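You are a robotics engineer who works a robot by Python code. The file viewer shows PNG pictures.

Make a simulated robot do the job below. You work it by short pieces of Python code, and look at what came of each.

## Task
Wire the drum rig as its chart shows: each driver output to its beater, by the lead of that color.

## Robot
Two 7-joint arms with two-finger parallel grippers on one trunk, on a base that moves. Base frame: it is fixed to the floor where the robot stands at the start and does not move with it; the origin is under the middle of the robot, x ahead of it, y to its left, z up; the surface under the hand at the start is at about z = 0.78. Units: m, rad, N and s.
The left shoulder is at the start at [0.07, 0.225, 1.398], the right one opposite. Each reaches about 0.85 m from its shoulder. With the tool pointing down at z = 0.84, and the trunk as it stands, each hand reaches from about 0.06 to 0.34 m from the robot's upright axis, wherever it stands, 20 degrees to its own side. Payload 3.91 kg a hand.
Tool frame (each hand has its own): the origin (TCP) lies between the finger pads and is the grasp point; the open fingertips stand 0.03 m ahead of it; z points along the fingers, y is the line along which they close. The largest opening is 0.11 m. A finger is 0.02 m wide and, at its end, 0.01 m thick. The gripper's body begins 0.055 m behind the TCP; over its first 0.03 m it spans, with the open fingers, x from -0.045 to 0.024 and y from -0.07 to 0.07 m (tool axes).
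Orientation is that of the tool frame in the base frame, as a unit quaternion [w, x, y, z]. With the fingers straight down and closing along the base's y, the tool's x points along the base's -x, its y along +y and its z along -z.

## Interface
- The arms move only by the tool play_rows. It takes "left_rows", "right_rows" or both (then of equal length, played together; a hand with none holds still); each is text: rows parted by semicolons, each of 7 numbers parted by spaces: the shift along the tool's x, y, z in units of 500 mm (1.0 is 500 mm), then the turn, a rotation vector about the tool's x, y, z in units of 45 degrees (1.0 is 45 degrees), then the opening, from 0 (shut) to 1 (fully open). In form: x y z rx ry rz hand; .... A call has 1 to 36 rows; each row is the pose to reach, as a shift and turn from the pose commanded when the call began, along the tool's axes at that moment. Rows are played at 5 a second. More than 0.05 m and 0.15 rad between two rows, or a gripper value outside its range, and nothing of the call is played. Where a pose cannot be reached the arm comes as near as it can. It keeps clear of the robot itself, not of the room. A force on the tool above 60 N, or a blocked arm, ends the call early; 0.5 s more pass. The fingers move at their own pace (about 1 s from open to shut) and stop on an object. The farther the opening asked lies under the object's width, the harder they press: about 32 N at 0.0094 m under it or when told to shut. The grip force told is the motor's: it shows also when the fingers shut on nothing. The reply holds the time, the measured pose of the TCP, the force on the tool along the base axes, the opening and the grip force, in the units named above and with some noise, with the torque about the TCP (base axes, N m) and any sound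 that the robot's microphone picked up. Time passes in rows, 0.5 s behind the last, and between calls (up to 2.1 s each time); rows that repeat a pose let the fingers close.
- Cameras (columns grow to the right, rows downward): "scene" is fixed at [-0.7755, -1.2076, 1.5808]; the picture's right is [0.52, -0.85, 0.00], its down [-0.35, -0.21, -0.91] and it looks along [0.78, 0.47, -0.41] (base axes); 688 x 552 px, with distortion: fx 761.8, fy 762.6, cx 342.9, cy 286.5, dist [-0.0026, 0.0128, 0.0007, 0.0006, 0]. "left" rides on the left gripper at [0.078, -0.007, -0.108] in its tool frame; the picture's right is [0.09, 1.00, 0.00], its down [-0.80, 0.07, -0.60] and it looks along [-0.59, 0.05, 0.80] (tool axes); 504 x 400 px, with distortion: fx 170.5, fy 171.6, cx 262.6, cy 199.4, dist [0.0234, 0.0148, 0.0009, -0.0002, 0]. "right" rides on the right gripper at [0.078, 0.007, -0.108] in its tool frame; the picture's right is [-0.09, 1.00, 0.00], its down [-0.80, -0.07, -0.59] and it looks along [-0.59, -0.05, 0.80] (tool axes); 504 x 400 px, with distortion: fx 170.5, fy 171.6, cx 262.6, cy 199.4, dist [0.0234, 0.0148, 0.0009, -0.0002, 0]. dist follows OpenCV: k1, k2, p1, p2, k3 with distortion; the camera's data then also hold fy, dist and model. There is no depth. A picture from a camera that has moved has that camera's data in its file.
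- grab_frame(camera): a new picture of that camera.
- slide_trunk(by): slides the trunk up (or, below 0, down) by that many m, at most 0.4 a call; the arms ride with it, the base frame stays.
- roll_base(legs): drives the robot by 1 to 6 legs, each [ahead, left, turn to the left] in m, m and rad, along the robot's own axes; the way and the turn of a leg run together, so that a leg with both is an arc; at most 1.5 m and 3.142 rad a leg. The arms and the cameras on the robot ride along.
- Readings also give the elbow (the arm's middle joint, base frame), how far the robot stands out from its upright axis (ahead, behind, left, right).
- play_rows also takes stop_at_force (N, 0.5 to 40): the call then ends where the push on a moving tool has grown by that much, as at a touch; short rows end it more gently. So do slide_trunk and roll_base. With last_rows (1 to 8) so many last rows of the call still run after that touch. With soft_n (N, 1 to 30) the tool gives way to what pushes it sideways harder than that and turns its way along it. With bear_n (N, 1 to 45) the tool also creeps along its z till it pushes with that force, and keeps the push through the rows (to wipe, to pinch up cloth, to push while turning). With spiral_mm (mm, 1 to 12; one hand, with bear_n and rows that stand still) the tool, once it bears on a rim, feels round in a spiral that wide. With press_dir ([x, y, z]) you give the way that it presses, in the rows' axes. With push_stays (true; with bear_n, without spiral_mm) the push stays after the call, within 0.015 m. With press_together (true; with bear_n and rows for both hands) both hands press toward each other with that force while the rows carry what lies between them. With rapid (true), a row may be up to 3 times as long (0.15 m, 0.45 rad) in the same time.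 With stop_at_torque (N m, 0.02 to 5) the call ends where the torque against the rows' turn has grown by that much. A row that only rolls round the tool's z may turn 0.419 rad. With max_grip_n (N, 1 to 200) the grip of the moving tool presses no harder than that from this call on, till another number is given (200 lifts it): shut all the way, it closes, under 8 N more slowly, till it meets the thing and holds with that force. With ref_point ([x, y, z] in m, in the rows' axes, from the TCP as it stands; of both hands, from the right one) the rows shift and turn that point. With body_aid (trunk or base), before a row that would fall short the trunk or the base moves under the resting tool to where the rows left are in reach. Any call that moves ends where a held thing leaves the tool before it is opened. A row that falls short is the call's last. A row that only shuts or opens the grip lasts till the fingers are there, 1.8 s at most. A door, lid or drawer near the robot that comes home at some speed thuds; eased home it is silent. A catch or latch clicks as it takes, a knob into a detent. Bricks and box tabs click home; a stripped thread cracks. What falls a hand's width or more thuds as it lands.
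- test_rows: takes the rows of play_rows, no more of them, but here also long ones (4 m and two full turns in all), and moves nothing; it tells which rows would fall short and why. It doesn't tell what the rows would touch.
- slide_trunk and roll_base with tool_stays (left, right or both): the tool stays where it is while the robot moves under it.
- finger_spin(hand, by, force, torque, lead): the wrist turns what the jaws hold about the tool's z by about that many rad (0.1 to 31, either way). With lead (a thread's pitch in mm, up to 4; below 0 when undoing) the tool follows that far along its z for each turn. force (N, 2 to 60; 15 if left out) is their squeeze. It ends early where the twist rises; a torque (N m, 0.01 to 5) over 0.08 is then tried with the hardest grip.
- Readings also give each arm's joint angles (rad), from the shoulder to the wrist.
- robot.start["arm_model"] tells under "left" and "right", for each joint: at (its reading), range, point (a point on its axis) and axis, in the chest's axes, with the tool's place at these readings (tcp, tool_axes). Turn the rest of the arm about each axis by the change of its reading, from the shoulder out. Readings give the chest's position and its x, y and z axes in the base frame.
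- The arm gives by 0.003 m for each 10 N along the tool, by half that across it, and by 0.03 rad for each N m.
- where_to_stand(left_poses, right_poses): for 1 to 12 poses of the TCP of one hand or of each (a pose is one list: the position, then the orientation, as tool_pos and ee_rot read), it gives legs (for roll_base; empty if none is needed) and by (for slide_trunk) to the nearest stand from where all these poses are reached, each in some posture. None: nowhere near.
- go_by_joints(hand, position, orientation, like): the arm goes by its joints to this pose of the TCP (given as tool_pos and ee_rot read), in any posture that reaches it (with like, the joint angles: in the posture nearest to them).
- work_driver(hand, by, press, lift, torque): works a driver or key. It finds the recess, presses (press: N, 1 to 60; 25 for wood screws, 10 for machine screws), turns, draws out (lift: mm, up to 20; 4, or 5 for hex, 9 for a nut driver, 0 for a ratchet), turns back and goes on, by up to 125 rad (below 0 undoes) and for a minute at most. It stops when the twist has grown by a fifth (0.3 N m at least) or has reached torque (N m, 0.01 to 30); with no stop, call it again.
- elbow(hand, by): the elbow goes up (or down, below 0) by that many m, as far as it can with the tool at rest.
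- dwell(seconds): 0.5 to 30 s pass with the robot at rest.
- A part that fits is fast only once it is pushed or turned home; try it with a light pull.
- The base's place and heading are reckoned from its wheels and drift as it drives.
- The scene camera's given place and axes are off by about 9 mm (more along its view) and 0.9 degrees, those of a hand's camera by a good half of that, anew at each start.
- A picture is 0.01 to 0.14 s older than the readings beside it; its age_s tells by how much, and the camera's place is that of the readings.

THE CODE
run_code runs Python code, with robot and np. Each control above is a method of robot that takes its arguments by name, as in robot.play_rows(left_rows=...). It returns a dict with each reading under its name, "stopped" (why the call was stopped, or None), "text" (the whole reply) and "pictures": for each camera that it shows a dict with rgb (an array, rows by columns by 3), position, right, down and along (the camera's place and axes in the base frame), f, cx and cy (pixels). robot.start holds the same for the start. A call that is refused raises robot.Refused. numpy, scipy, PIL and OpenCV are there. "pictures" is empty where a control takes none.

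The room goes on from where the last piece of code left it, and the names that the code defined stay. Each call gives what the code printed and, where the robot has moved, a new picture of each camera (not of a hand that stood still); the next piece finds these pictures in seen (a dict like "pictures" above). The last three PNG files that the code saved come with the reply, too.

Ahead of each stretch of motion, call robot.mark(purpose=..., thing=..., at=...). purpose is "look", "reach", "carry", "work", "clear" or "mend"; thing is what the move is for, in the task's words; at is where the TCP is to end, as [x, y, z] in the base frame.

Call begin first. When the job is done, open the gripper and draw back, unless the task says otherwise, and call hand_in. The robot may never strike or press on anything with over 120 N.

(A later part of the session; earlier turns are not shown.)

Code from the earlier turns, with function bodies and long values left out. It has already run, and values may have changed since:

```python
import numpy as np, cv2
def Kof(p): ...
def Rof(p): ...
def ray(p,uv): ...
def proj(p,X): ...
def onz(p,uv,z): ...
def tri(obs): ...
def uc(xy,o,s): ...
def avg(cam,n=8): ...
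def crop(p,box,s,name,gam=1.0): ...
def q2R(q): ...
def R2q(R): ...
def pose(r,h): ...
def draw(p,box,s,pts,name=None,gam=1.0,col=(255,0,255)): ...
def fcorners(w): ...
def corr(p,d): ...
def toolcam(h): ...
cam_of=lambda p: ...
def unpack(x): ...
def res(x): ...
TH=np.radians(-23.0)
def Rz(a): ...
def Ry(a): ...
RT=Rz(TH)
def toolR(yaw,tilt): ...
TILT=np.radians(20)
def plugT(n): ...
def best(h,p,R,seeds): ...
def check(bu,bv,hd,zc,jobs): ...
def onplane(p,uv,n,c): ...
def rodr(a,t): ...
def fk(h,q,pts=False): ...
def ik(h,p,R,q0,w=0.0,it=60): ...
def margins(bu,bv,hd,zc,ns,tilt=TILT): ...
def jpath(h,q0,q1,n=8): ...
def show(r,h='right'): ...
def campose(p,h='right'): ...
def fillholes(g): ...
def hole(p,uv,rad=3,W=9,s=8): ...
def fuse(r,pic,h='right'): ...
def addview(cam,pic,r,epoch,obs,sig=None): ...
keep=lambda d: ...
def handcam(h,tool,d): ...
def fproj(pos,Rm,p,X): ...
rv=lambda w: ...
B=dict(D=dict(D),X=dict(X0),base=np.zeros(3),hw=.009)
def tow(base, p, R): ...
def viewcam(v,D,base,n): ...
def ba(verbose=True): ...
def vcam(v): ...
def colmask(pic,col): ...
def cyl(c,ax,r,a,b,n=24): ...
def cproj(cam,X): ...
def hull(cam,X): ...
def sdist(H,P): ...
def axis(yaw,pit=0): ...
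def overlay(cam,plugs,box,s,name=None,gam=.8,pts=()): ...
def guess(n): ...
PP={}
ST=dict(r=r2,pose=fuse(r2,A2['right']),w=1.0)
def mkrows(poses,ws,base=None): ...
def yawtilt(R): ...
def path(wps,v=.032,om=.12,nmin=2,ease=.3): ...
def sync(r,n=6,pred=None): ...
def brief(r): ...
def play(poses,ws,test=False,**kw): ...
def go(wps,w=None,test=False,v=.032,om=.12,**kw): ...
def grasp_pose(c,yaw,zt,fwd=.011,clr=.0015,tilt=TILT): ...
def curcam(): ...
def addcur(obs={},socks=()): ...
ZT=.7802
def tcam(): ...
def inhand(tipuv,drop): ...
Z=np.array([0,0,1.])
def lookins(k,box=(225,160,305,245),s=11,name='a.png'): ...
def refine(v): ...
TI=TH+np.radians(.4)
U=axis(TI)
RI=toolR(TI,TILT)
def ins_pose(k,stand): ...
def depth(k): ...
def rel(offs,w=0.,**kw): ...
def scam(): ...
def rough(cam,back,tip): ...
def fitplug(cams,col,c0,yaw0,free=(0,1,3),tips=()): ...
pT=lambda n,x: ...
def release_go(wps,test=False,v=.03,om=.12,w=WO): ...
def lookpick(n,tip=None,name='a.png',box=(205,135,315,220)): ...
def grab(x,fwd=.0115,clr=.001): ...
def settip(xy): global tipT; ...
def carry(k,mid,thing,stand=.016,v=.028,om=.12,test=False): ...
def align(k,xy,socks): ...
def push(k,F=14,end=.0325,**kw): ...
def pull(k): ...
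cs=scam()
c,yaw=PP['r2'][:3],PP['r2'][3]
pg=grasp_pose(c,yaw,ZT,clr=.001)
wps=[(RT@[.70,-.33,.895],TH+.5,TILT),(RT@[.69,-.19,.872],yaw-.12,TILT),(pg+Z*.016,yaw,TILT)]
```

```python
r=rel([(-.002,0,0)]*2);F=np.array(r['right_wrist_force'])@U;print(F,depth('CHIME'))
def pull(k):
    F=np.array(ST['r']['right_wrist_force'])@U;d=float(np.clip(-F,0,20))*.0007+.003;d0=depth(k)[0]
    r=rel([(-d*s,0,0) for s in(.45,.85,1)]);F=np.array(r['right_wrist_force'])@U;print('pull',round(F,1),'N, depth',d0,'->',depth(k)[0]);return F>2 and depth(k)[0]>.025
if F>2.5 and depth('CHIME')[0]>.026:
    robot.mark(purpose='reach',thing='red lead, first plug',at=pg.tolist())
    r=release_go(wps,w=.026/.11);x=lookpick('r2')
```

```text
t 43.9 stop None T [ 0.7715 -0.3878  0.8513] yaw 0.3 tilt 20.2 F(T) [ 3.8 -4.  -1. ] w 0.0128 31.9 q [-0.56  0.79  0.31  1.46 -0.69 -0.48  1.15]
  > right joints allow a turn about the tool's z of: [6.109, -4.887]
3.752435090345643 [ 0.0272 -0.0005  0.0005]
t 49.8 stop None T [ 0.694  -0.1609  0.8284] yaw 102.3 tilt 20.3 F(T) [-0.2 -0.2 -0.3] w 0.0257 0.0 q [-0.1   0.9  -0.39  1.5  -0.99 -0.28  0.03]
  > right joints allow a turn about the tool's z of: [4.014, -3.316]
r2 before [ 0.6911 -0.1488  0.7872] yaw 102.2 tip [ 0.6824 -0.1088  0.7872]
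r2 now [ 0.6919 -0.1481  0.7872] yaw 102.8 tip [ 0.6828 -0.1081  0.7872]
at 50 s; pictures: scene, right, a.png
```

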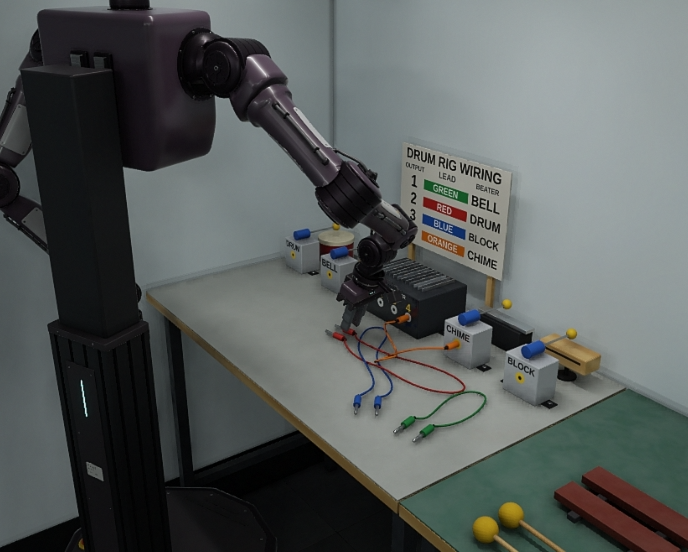

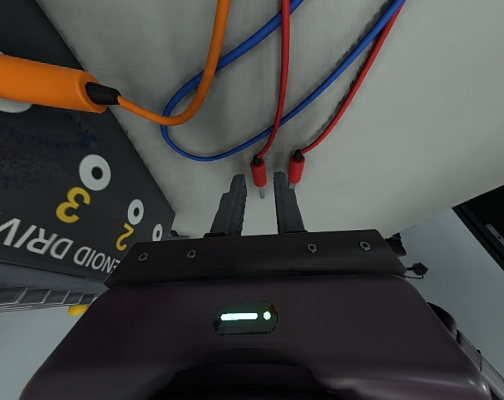

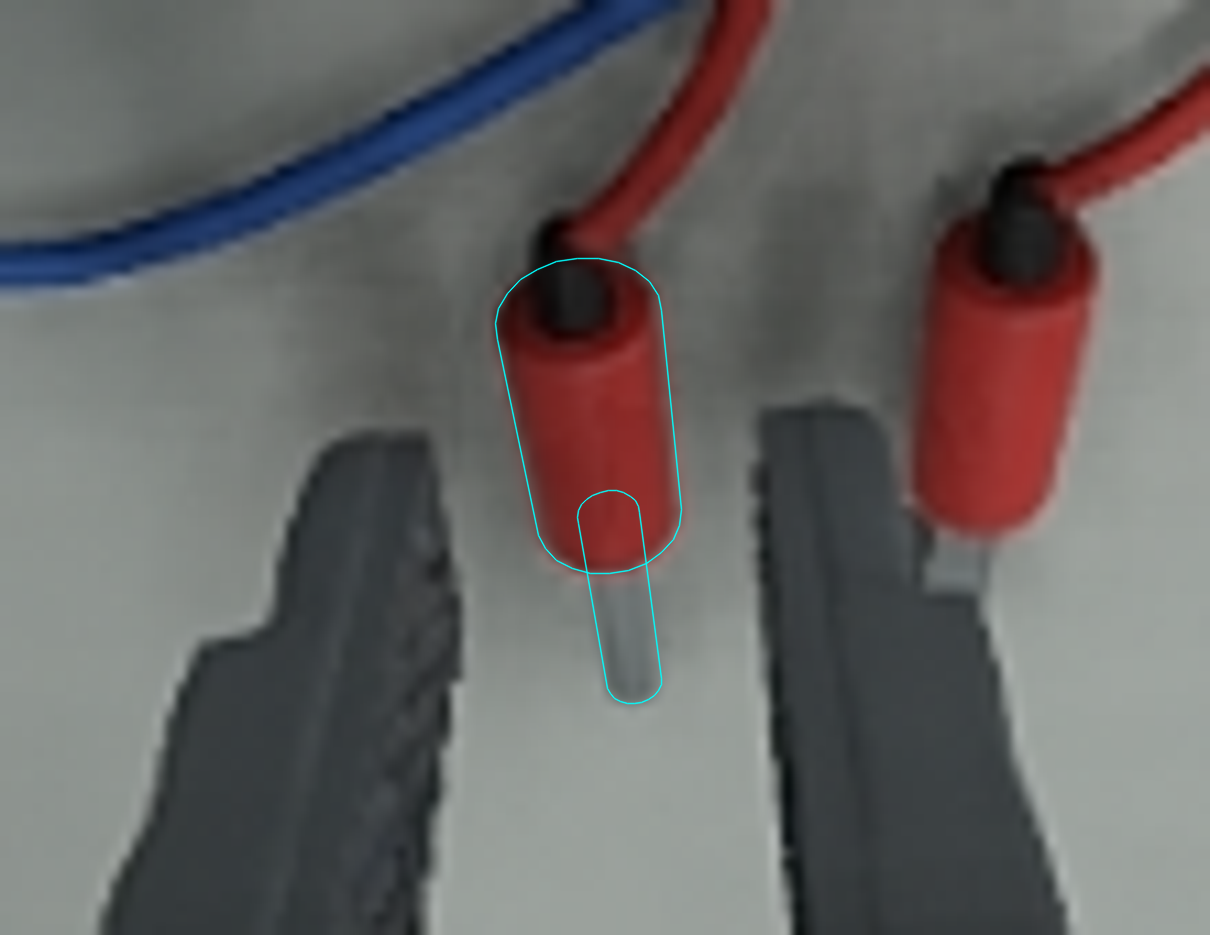

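```python
v=addcur(socks=['s2','s3']);ba(False);print((v['n']*1000).round(1));refine(v)
x=fitplug([curcam()],'r',x[:3],x[3]);pT('r2',x)
r=grab(x)
```

```text
s2 [1.83 0.23] s3 [3.67 1.33] 
[-0.1 -0.4  0.4  0.  -0.4  0.2]
r2 [ 0.6919 -0.1483  0.7872] yaw 102.8 tip [ 0.6828 -0.1083  0.7872]
t 51.4 stop None T [ 0.6925 -0.1587  0.812 ] yaw 102.8 tilt 20.2 F(T) [ 0.4 -0.4  0.4] w 0.0121 31.9 q [-0.08  0.87 -0.43  1.45 -0.97 -0.28 -0.02]
  > right joints allow a turn about the tool's z of: [4.189, -3.316]
aim z 0.8128109800568339 read 0.8117 fused 0.8119683662724436
at 51 s; pictures: scene, right, a.png
```

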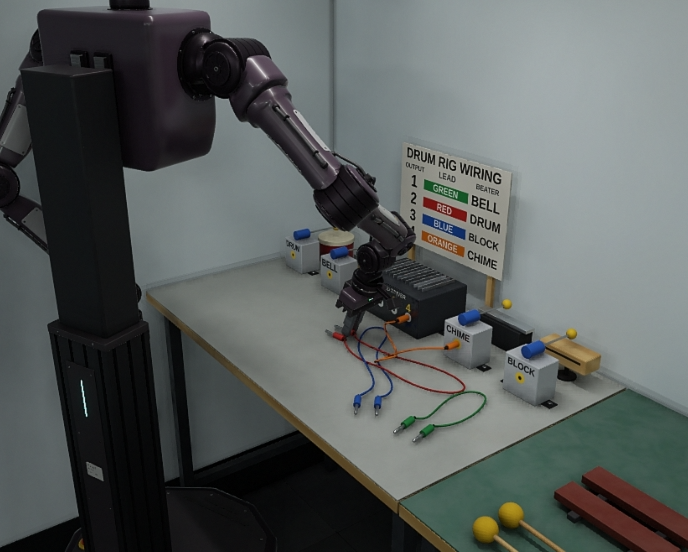

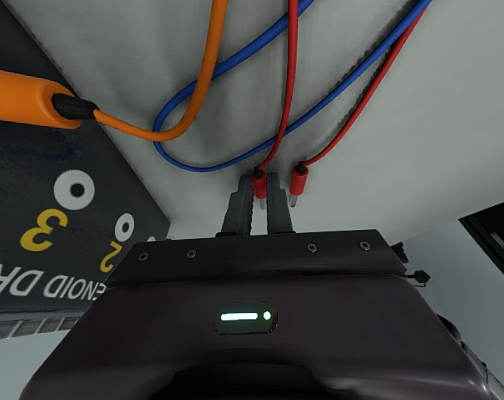

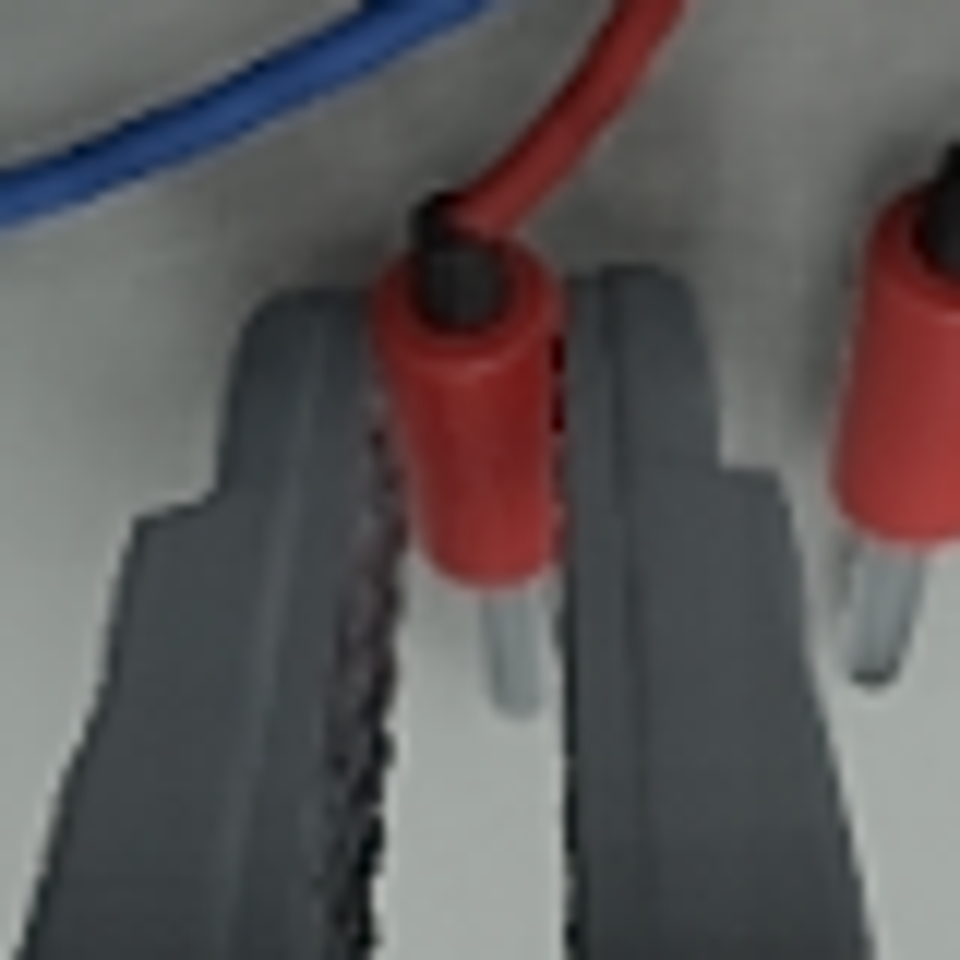

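```python
ST['zg']=.8122;settip((519,715));y=ST['yaw']
mid=[(RT@[.693,-.157,.845],y-.1,TILT),(RT@[.70,-.135,.858],TH+.45,TILT)]
carry('s2',mid,'',test=True)
r=carry('s2',mid,'red lead to output 2')
```

```text
tip in hand [ 0.0538 -0.0002 -0.0259]
19 rows every row is in reach
t 55.7 stop None T [ 0.7278 -0.1273  0.8537] yaw 0.4 tilt 20.5 F(T) [-0.9 -0.  -0.8] w 0.0121 32.4 q [-0.36  0.52 -0.19  1.79 -0.28 -1.03  1.09]
  > right joints allow a turn about the tool's z of: [1.92, -5.76]
tip - socket (T) [-0.0156  0.0016  0.0035] socket px [262.2 211.8]
at 56 s; pictures: scene, right, a.png
```

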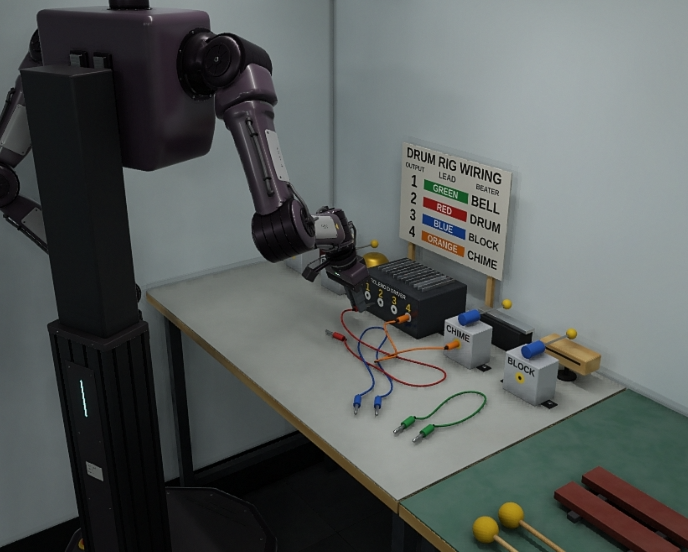

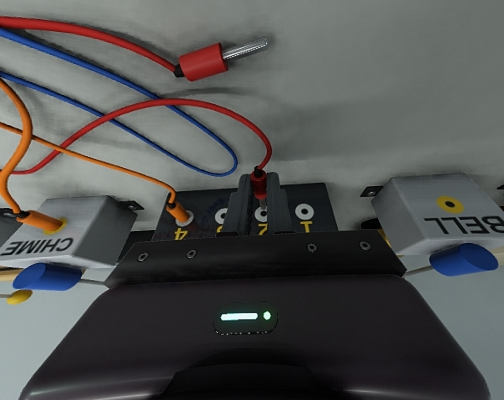

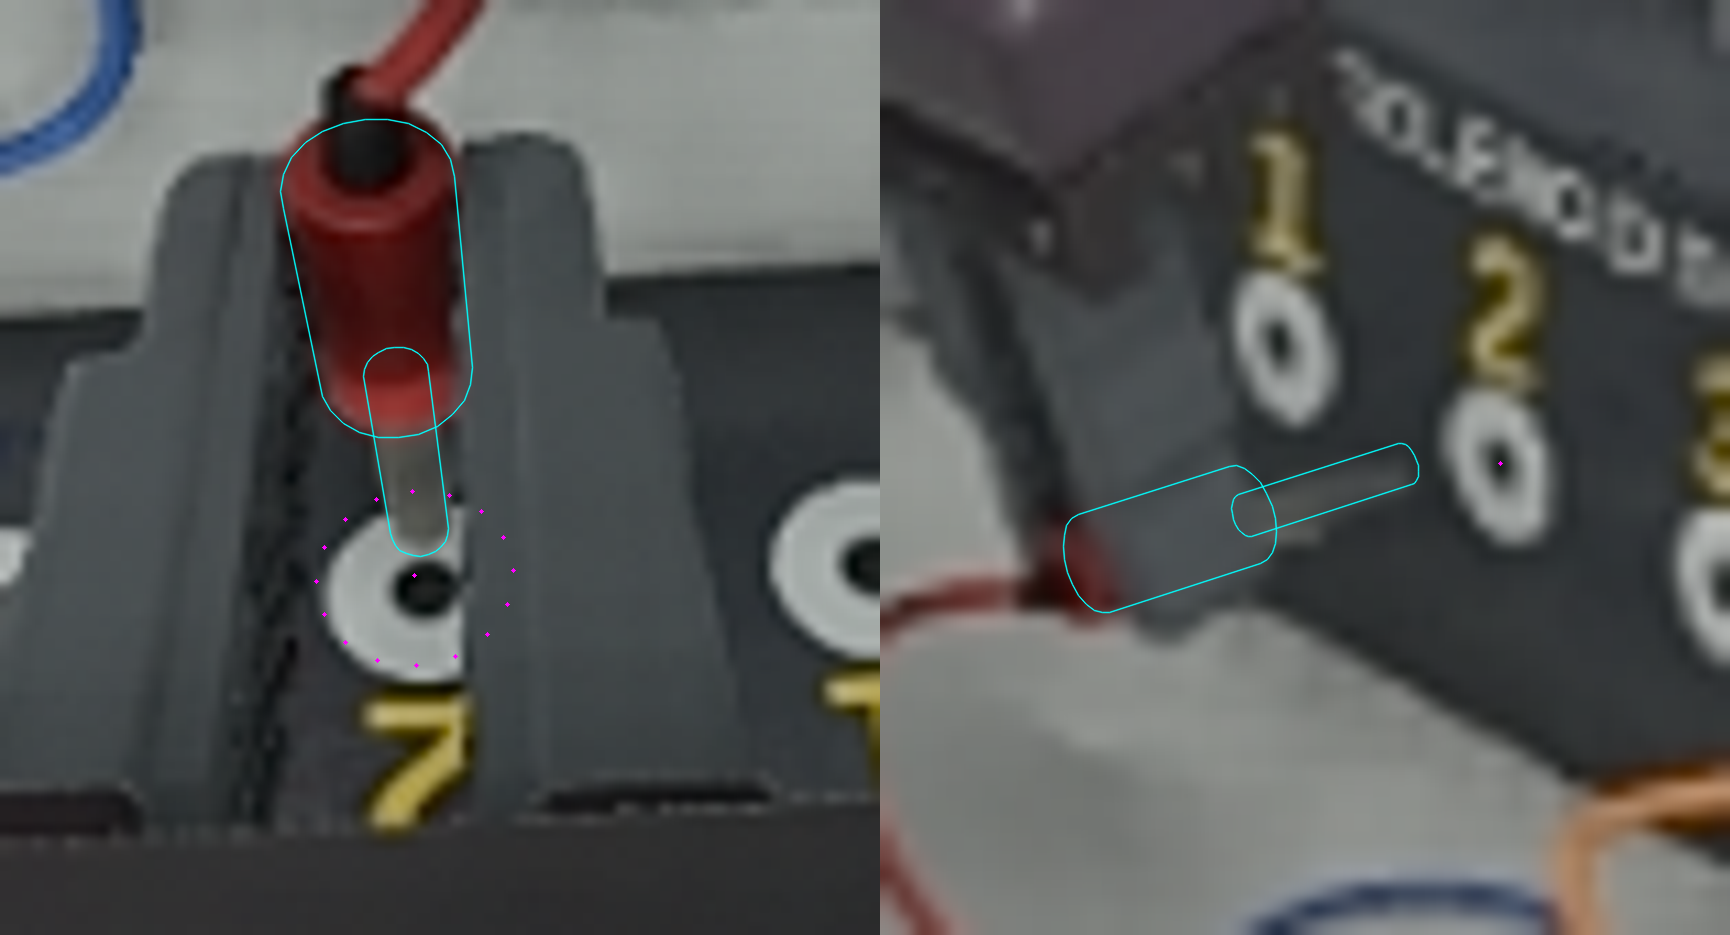

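```python
align('s2',(425,589),['s1','BELL'])
def push(k,F=24,end=.0355,**kw):
    d0=depth(k)[0];ds=np.r_[np.arange(d0+.004,-.0035,.004),-.002,-.0005,.001,.003,np.arange(.006,.0305,.0035),.033,end]
    robot.mark(purpose='work',thing=ST['thing'],at=ins_pose(k,-.028).tolist())
    r=play([(ins_pose(k,-d),RI) for d in ds],0.,stop_at_force=F,**kw);print('depth',depth(k));lookins(k);return r
ST['thing']='red plug into output 2';r=push('s2')
```

```text
s1 [1.  1.4] BELL [0.63 1.39] 
resid [-0.07 -0.01] n [-0.9 -0.4 -1.1 -0.1  0.7 -0. ] socket [ 0.7977 -0.1285  0.8249] offset [-0.0166  0.0007  0.0022]
t 59.4 stop None T [ 0.7741 -0.1282  0.8506] yaw 0.5 tilt 19.2 F(T) [-10.2  -1.4   1.5] w 0.0121 31.9 q [-0.22  0.45 -0.11  1.64 -0.42 -1.04  1.06]
  > right joints allow a turn about the tool's z of: [2.094, -5.76]
  > heard: snap
depth [ 0.0298  0.0004 -0.001 ]
tip - socket (T) [ 0.0298  0.0006 -0.001 ] socket px [260.1 192.9]
at 59 s; pictures: scene, right, a.png
```

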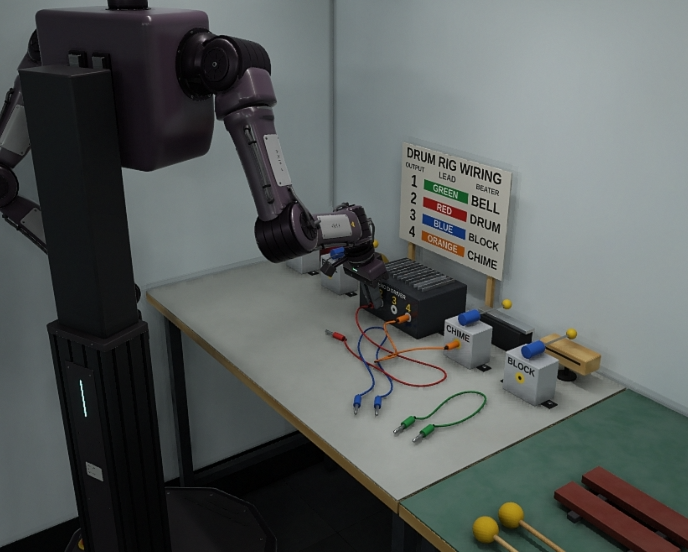

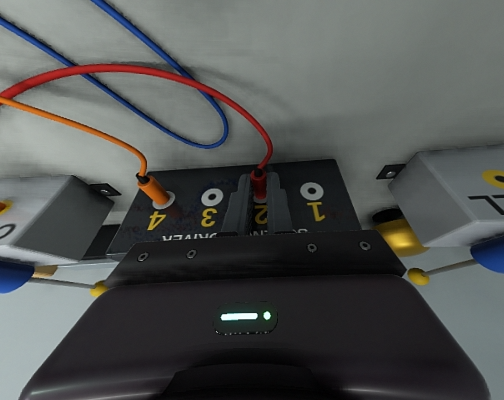

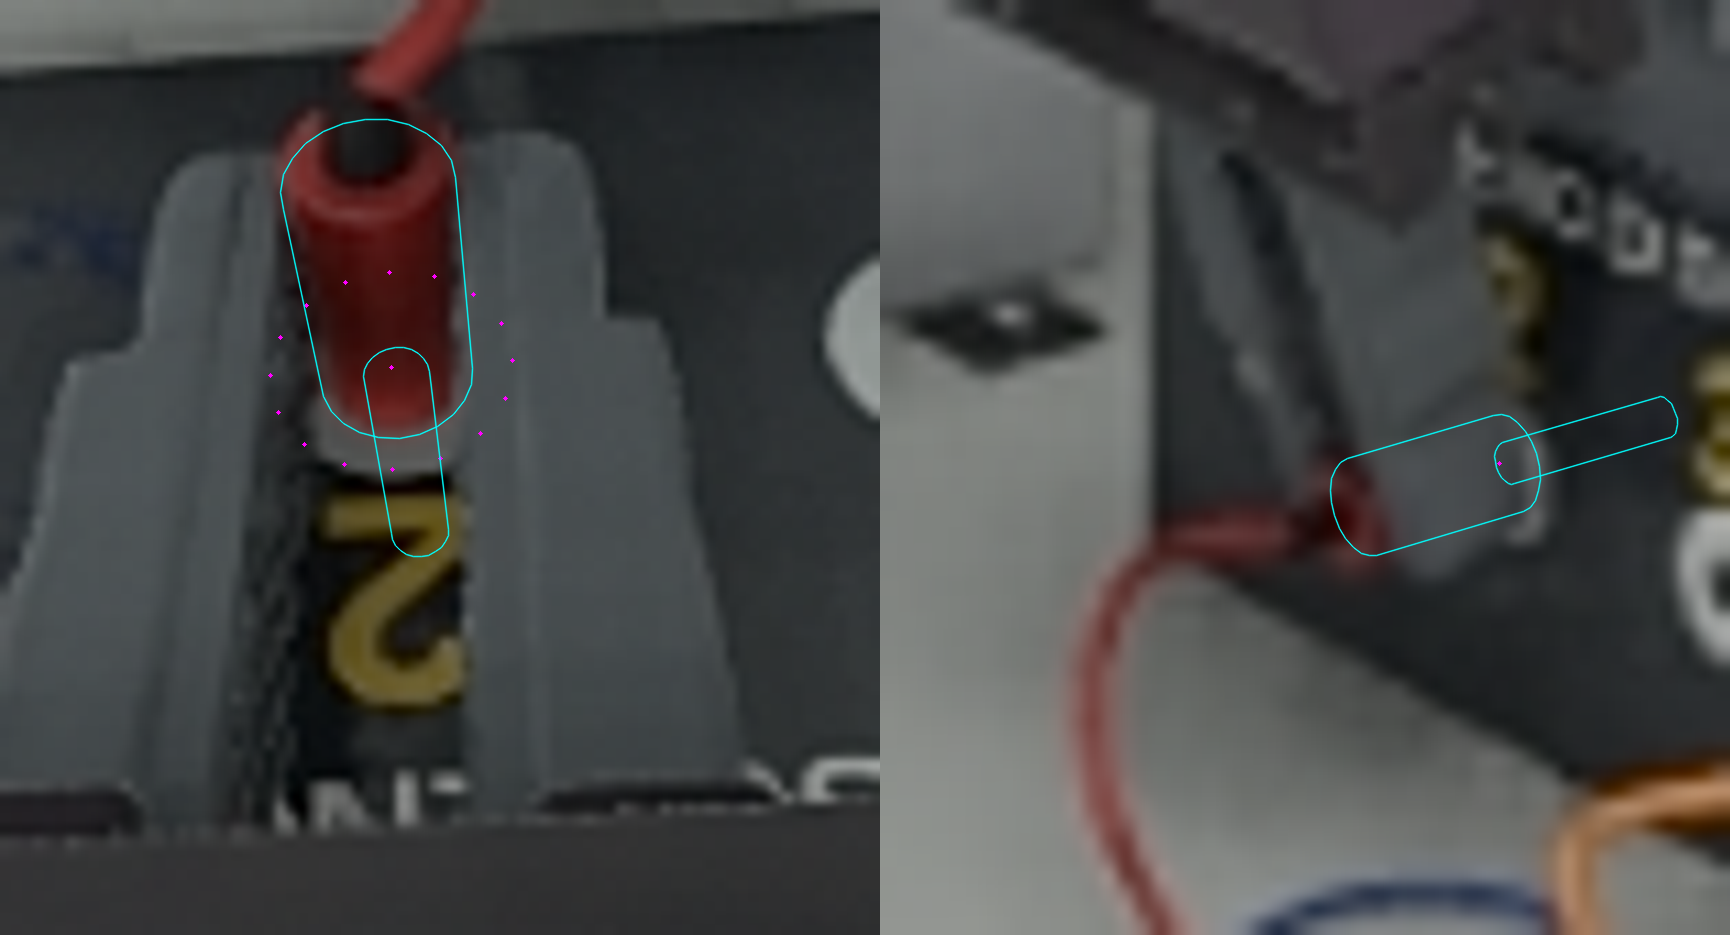

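```python
ok=pull('s2')
cs=scam();PP['r1']=fitplug([cs],'r',PP['r1'][:3],PP['r1'][3]);pT('r1',PP['r1'])
cam=curcam();print('red arc',[(RT.T@onz(cam,u,z)).round(3) for u in((200,82),(100,70)) for z in(.80,.82)])
c,yaw=PP['r1'][:3],PP['r1'][3];pg=grasp_pose(c,yaw,ZT,clr=.001)
wps=[(RT@[.695,-.14,.88],TH+.6,TILT),(RT@[.66,-.168,.86],yaw-.1,TILT),(pg+Z*.016,yaw,TILT)]
release_go(wps,test=True)
if ok:
    robot.mark(purpose='reach',thing='red lead, second plug',at=pg.tolist())
    r=release_go(wps,w=.026/.11);x=lookpick('r1')
```

```text
t 60.2 stop None T [ 0.7736 -0.1283  0.8504] yaw 0.4 tilt 20.1 F(T) [ 4.2  0.5 -2.5] w 0.0121 31.8 q [-0.24  0.47 -0.12  1.66 -0.38 -1.03  1.06]
  > right joints allow a turn about the tool's z of: [2.094, -5.76]
pull 4.2 N, depth 0.0298 -> 0.0298
r1 [ 0.6569 -0.1572  0.7872] yaw 100.4 tip [ 0.6495 -0.1169  0.7872]
red arc [array([ 0.708, -0.159,  0.8  ]), array([ 0.701, -0.153,  0.82 ]), array([ 0.7  , -0.215,  0.8  ]), array([ 0.693, -0.199,  0.82 ])]
21 every row is in reach
t 65.2 stop None T [ 0.6568 -0.1693  0.8284] yaw 100.4 tilt 20.2 F(T) [ 0.5  0.5 -0.8] w 0.026 0.0 q [-0.29  0.89 -0.26  1.61 -0.96 -0.32  0.03]
  > right joints allow a turn about the tool's z of: [3.491, -3.316]
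r1 before [ 0.6569 -0.1572  0.7872] yaw 100.4 tip [ 0.6495 -0.1169  0.7872]
r1 now [ 0.6562 -0.1576  0.7872] yaw 100.2 tip [ 0.649  -0.1173  0.7872]
at 65 s; pictures: scene, right, a.png
```

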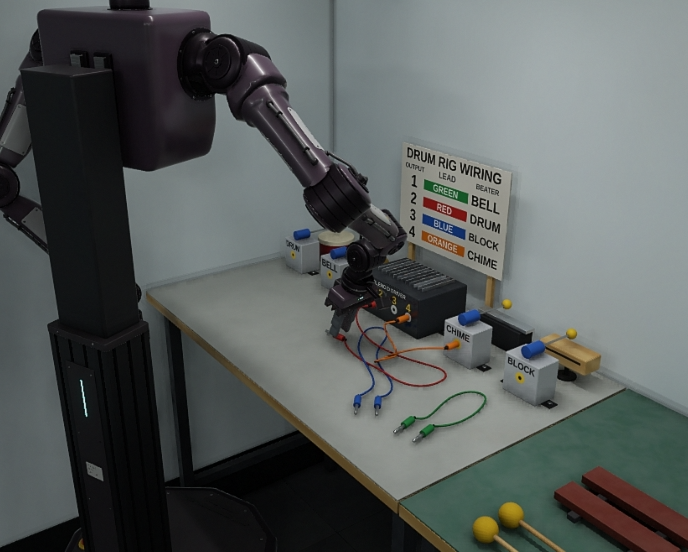

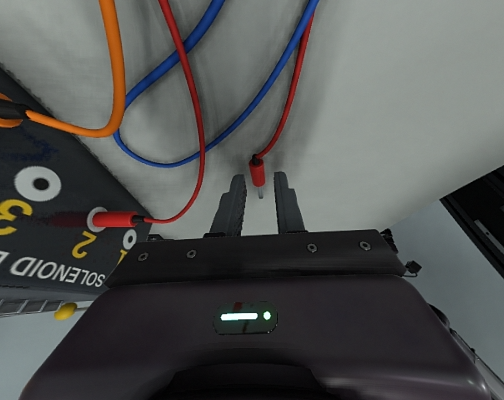

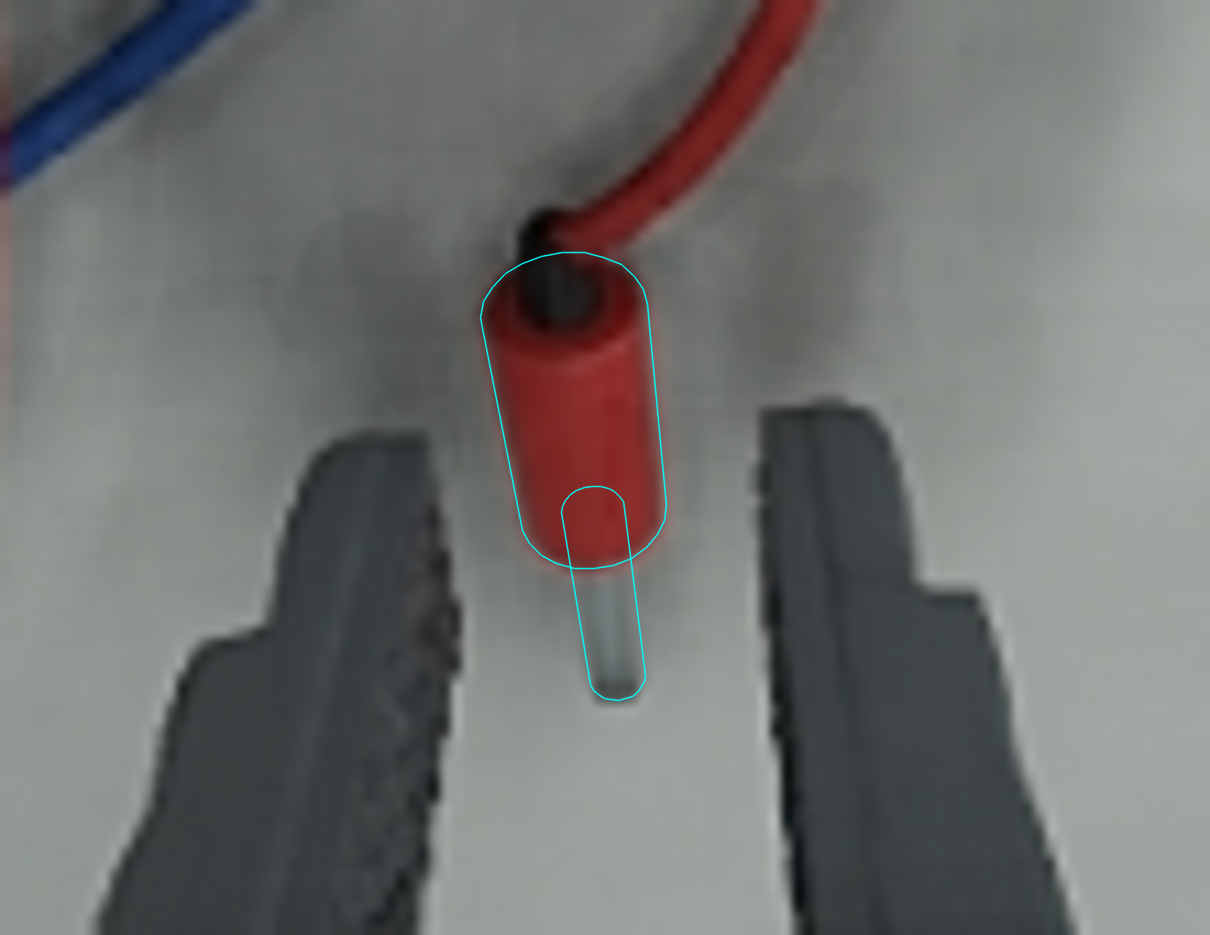

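```python
r=grab(x)
cs=scam();crop(cs,(310,295,500,450),7,'b.png',.8)
```

```text
t 66.8 stop None T [ 0.6582 -0.1688  0.8136] yaw 100.3 tilt 20.0 F(T) [-0.2 -0.7 -0.7] w 0.0122 31.9 q [-0.27  0.87 -0.29  1.56 -0.92 -0.32 -0.02]
  > right joints allow a turn about the tool's z of: [4.014, -3.316]
aim z 0.8128109800568339 read 0.8138 fused 0.813554650978095
at 67 s; pictures: scene, right, a.png, b.png
```

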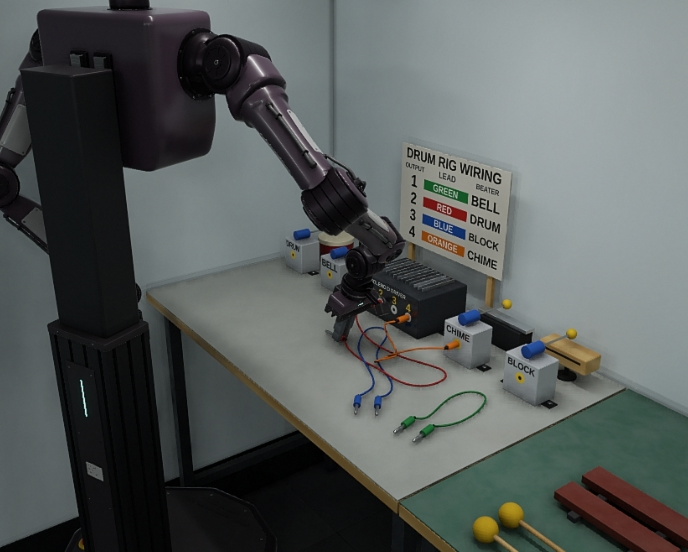

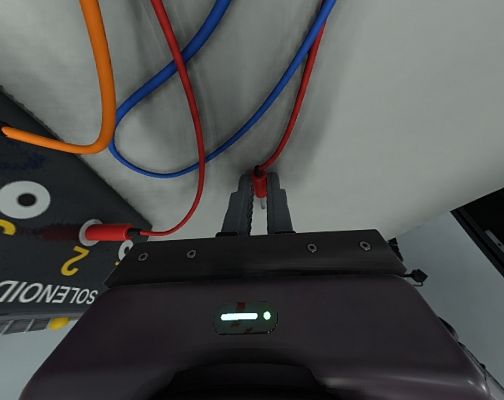

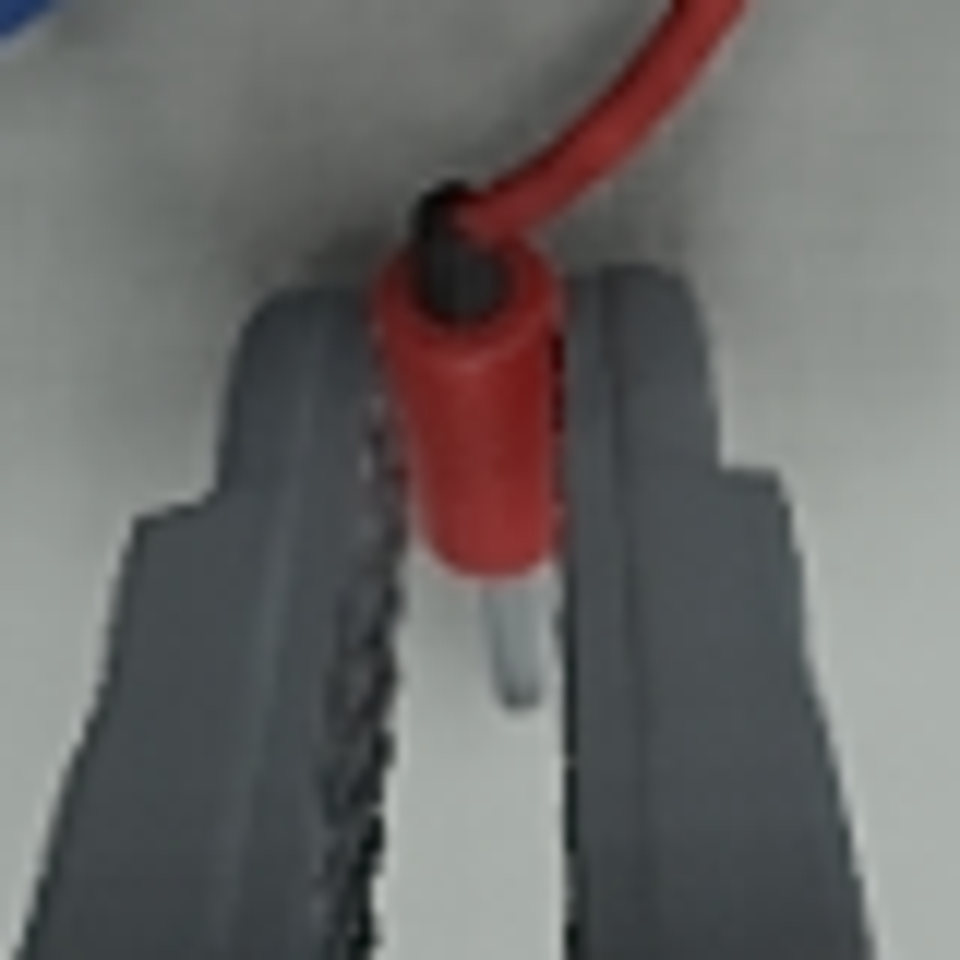

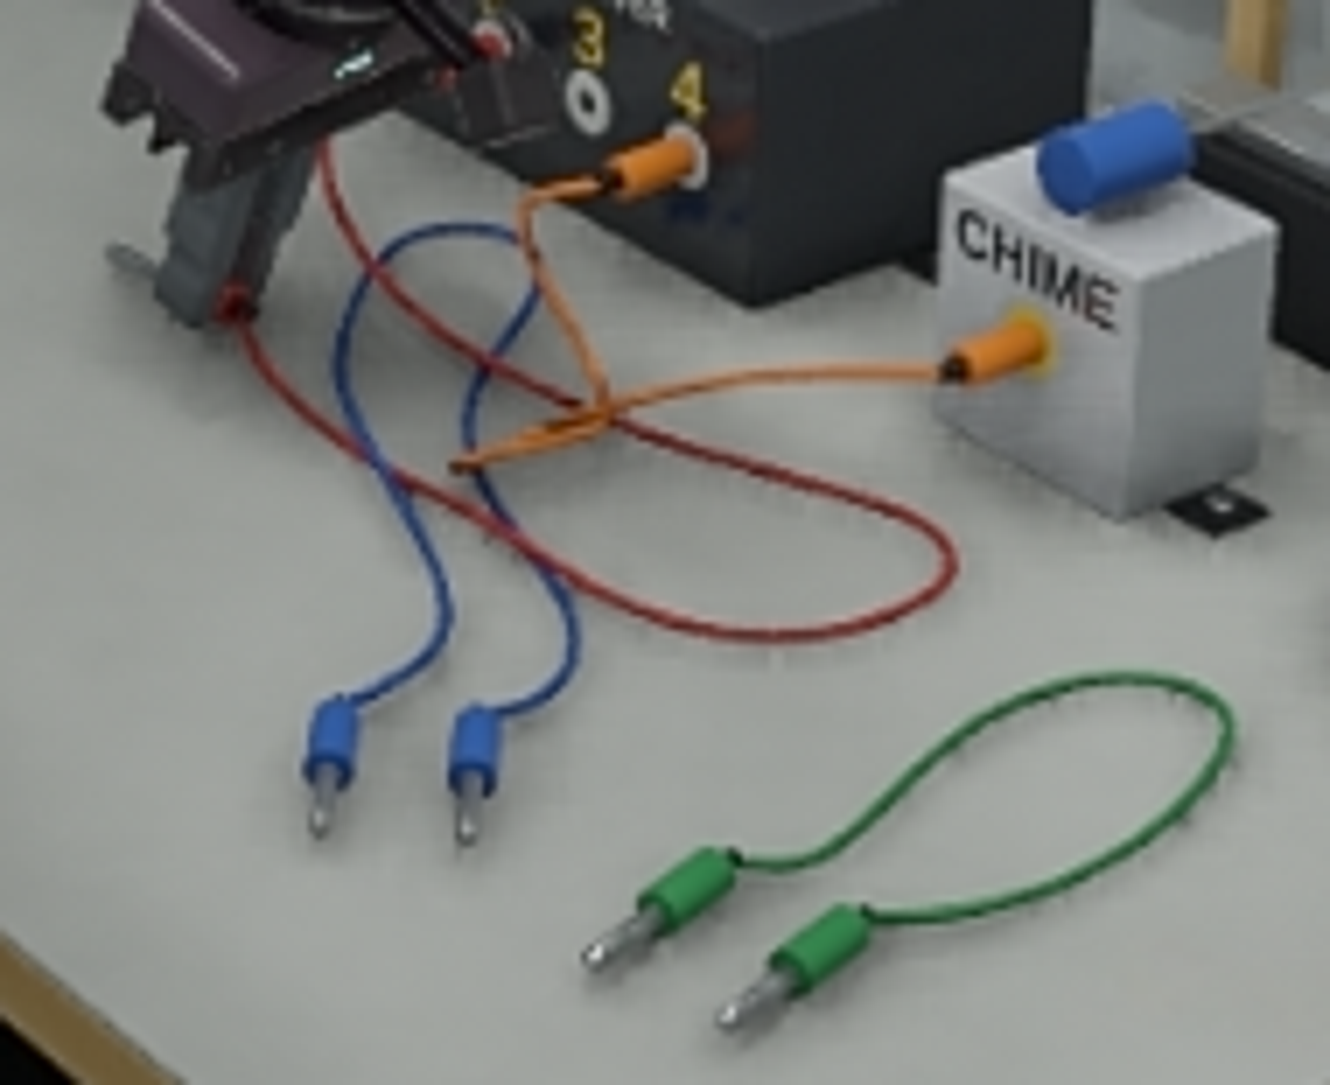

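```python
ST['zg']=.8133;settip((520,710));y=ST['yaw']
mid=[(RT@[.657,-.14,.84],y-.05,TILT),(RT@[.668,.05,.855],TH+.8,TILT),(RT@[.698,.225,.855],TI+.05,TILT)]
go(mid+[(ins_pose('DRUM',.016),TI,TILT),(ins_pose('DRUM',-.038),TI,TILT)],0.,test=True)
```

```text
tip in hand [ 0.0547 -0.0001 -0.027 ]
22 rows every row is in reach
at 67 s; pictures: scene
```

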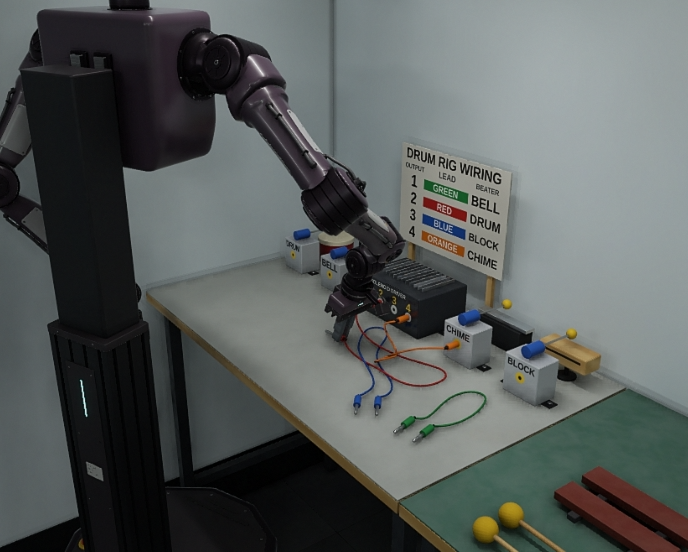

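```python
r=carry('DRUM',mid,'red lead to the DRUM beater',stand=.018,v=.024)
```

```text
t 73.0 stop None T [0.7251 0.2552 0.8528] yaw 0.3 tilt 20.2 F(T) [ 0.5  0.4 -0.1] w 0.0122 32.2 q [ 0.52 -0.16 -0.95  0.84  0.02 -1.18  1.31]
  > right joints allow a turn about the tool's z of: [0.0, -4.014]
tip - socket (T) [-0.0164  0.0005  0.0011] socket px [263.2 213.4]
at 73 s; pictures: scene, right, a.png
```

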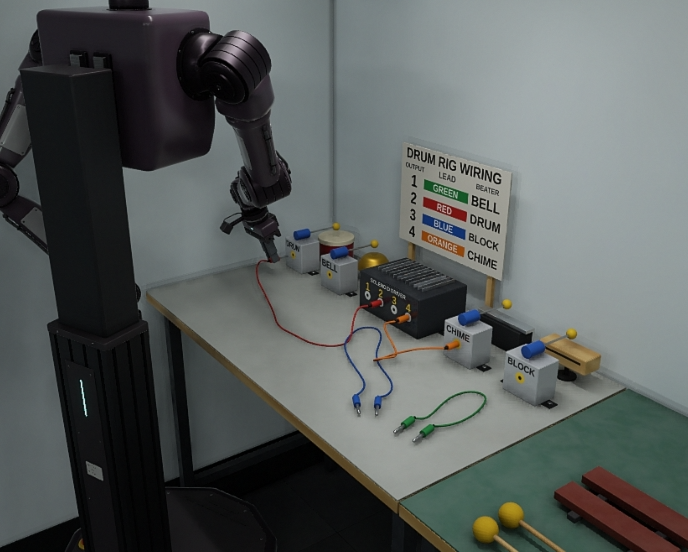

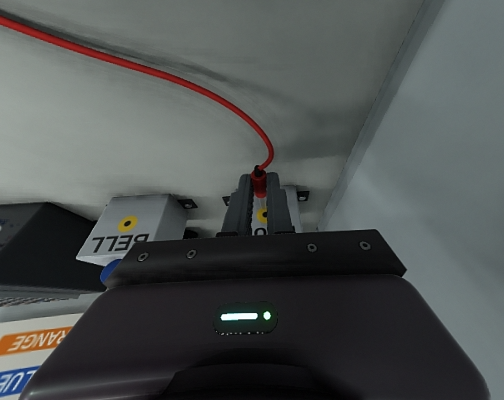

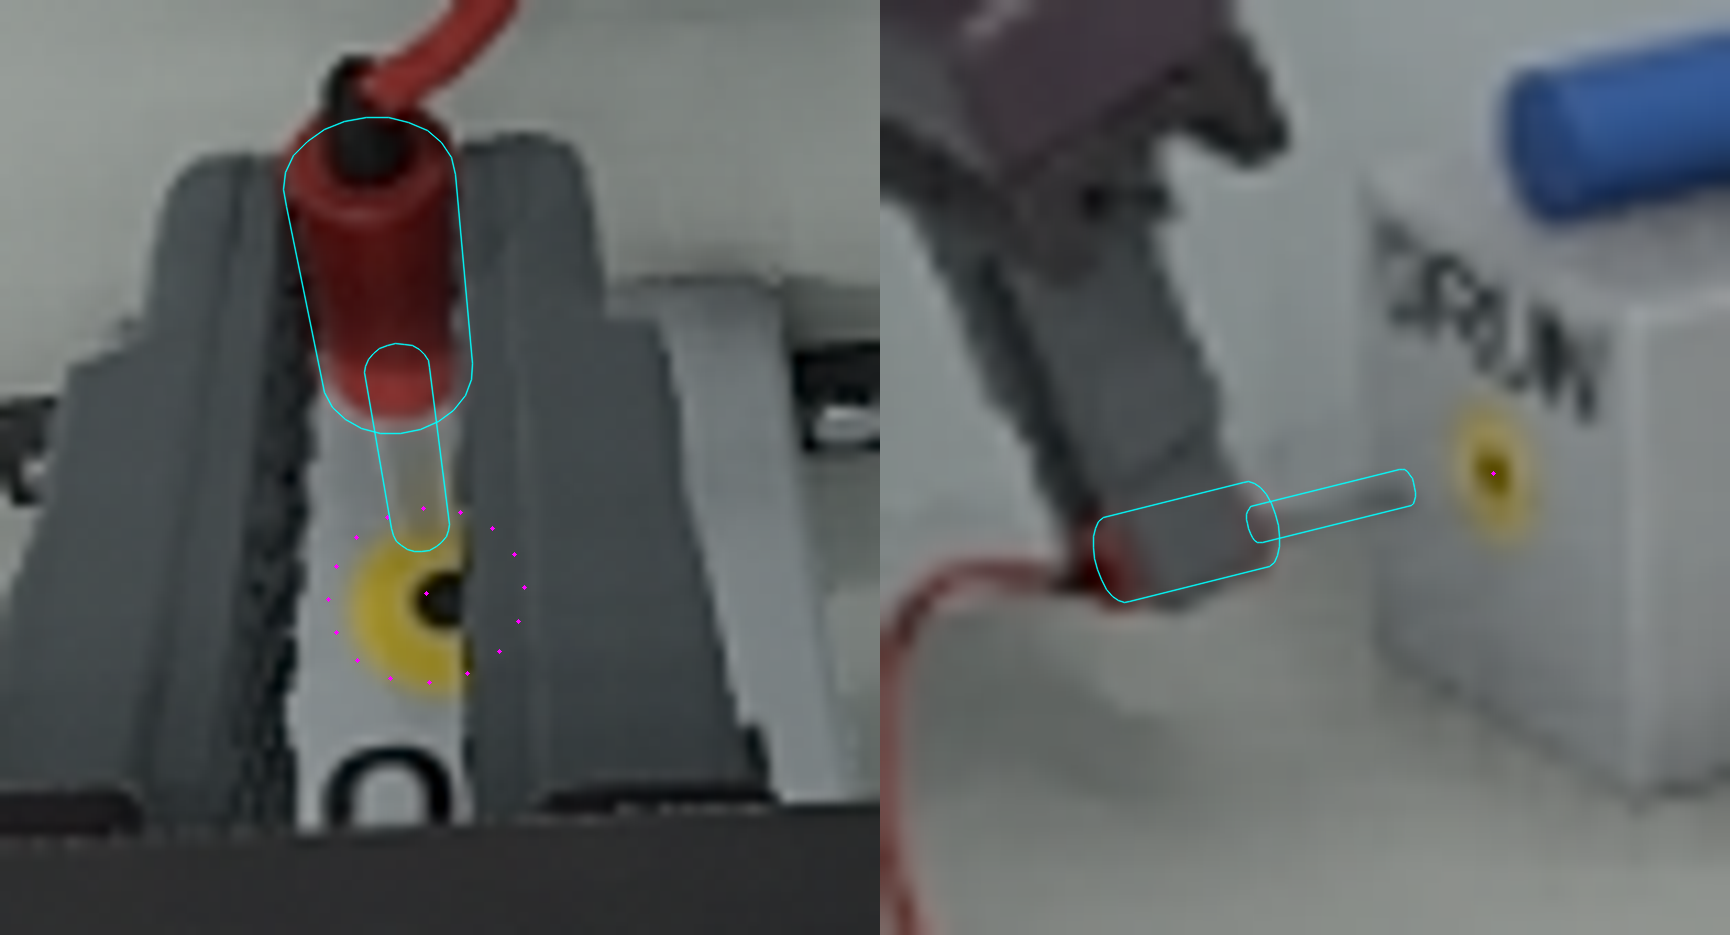

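```python
align('DRUM',(444,601),['BELL'])
ST['thing']='red plug into the DRUM socket';r=push('DRUM',end=.0365)
```

```text
BELL [1.41 0.79] 
resid [-0.03 -0.02] n [-0.5 -0.2 -0.3  0.2  0.2 -0.6] socket [0.7976 0.2563 0.8248] offset [-0.0181 -0.0012  0.0009]
t 76.6 stop None T [0.7716 0.257  0.8519] yaw 0.3 tilt 18.9 F(T) [-13.5  -3.7   1.4] w 0.0125 31.9 q [ 0.69 -0.24 -0.87  0.54 -0.14 -1.07  1.37]
  > right joints allow a turn about the tool's z of: [0.0, -1.222]
  > heard: snap
depth [ 0.0282  0.0003 -0.001 ]
tip - socket (T) [ 0.0282  0.0005 -0.001 ] socket px [260.3 193.4]
at 77 s; pictures: scene, right, a.png
```

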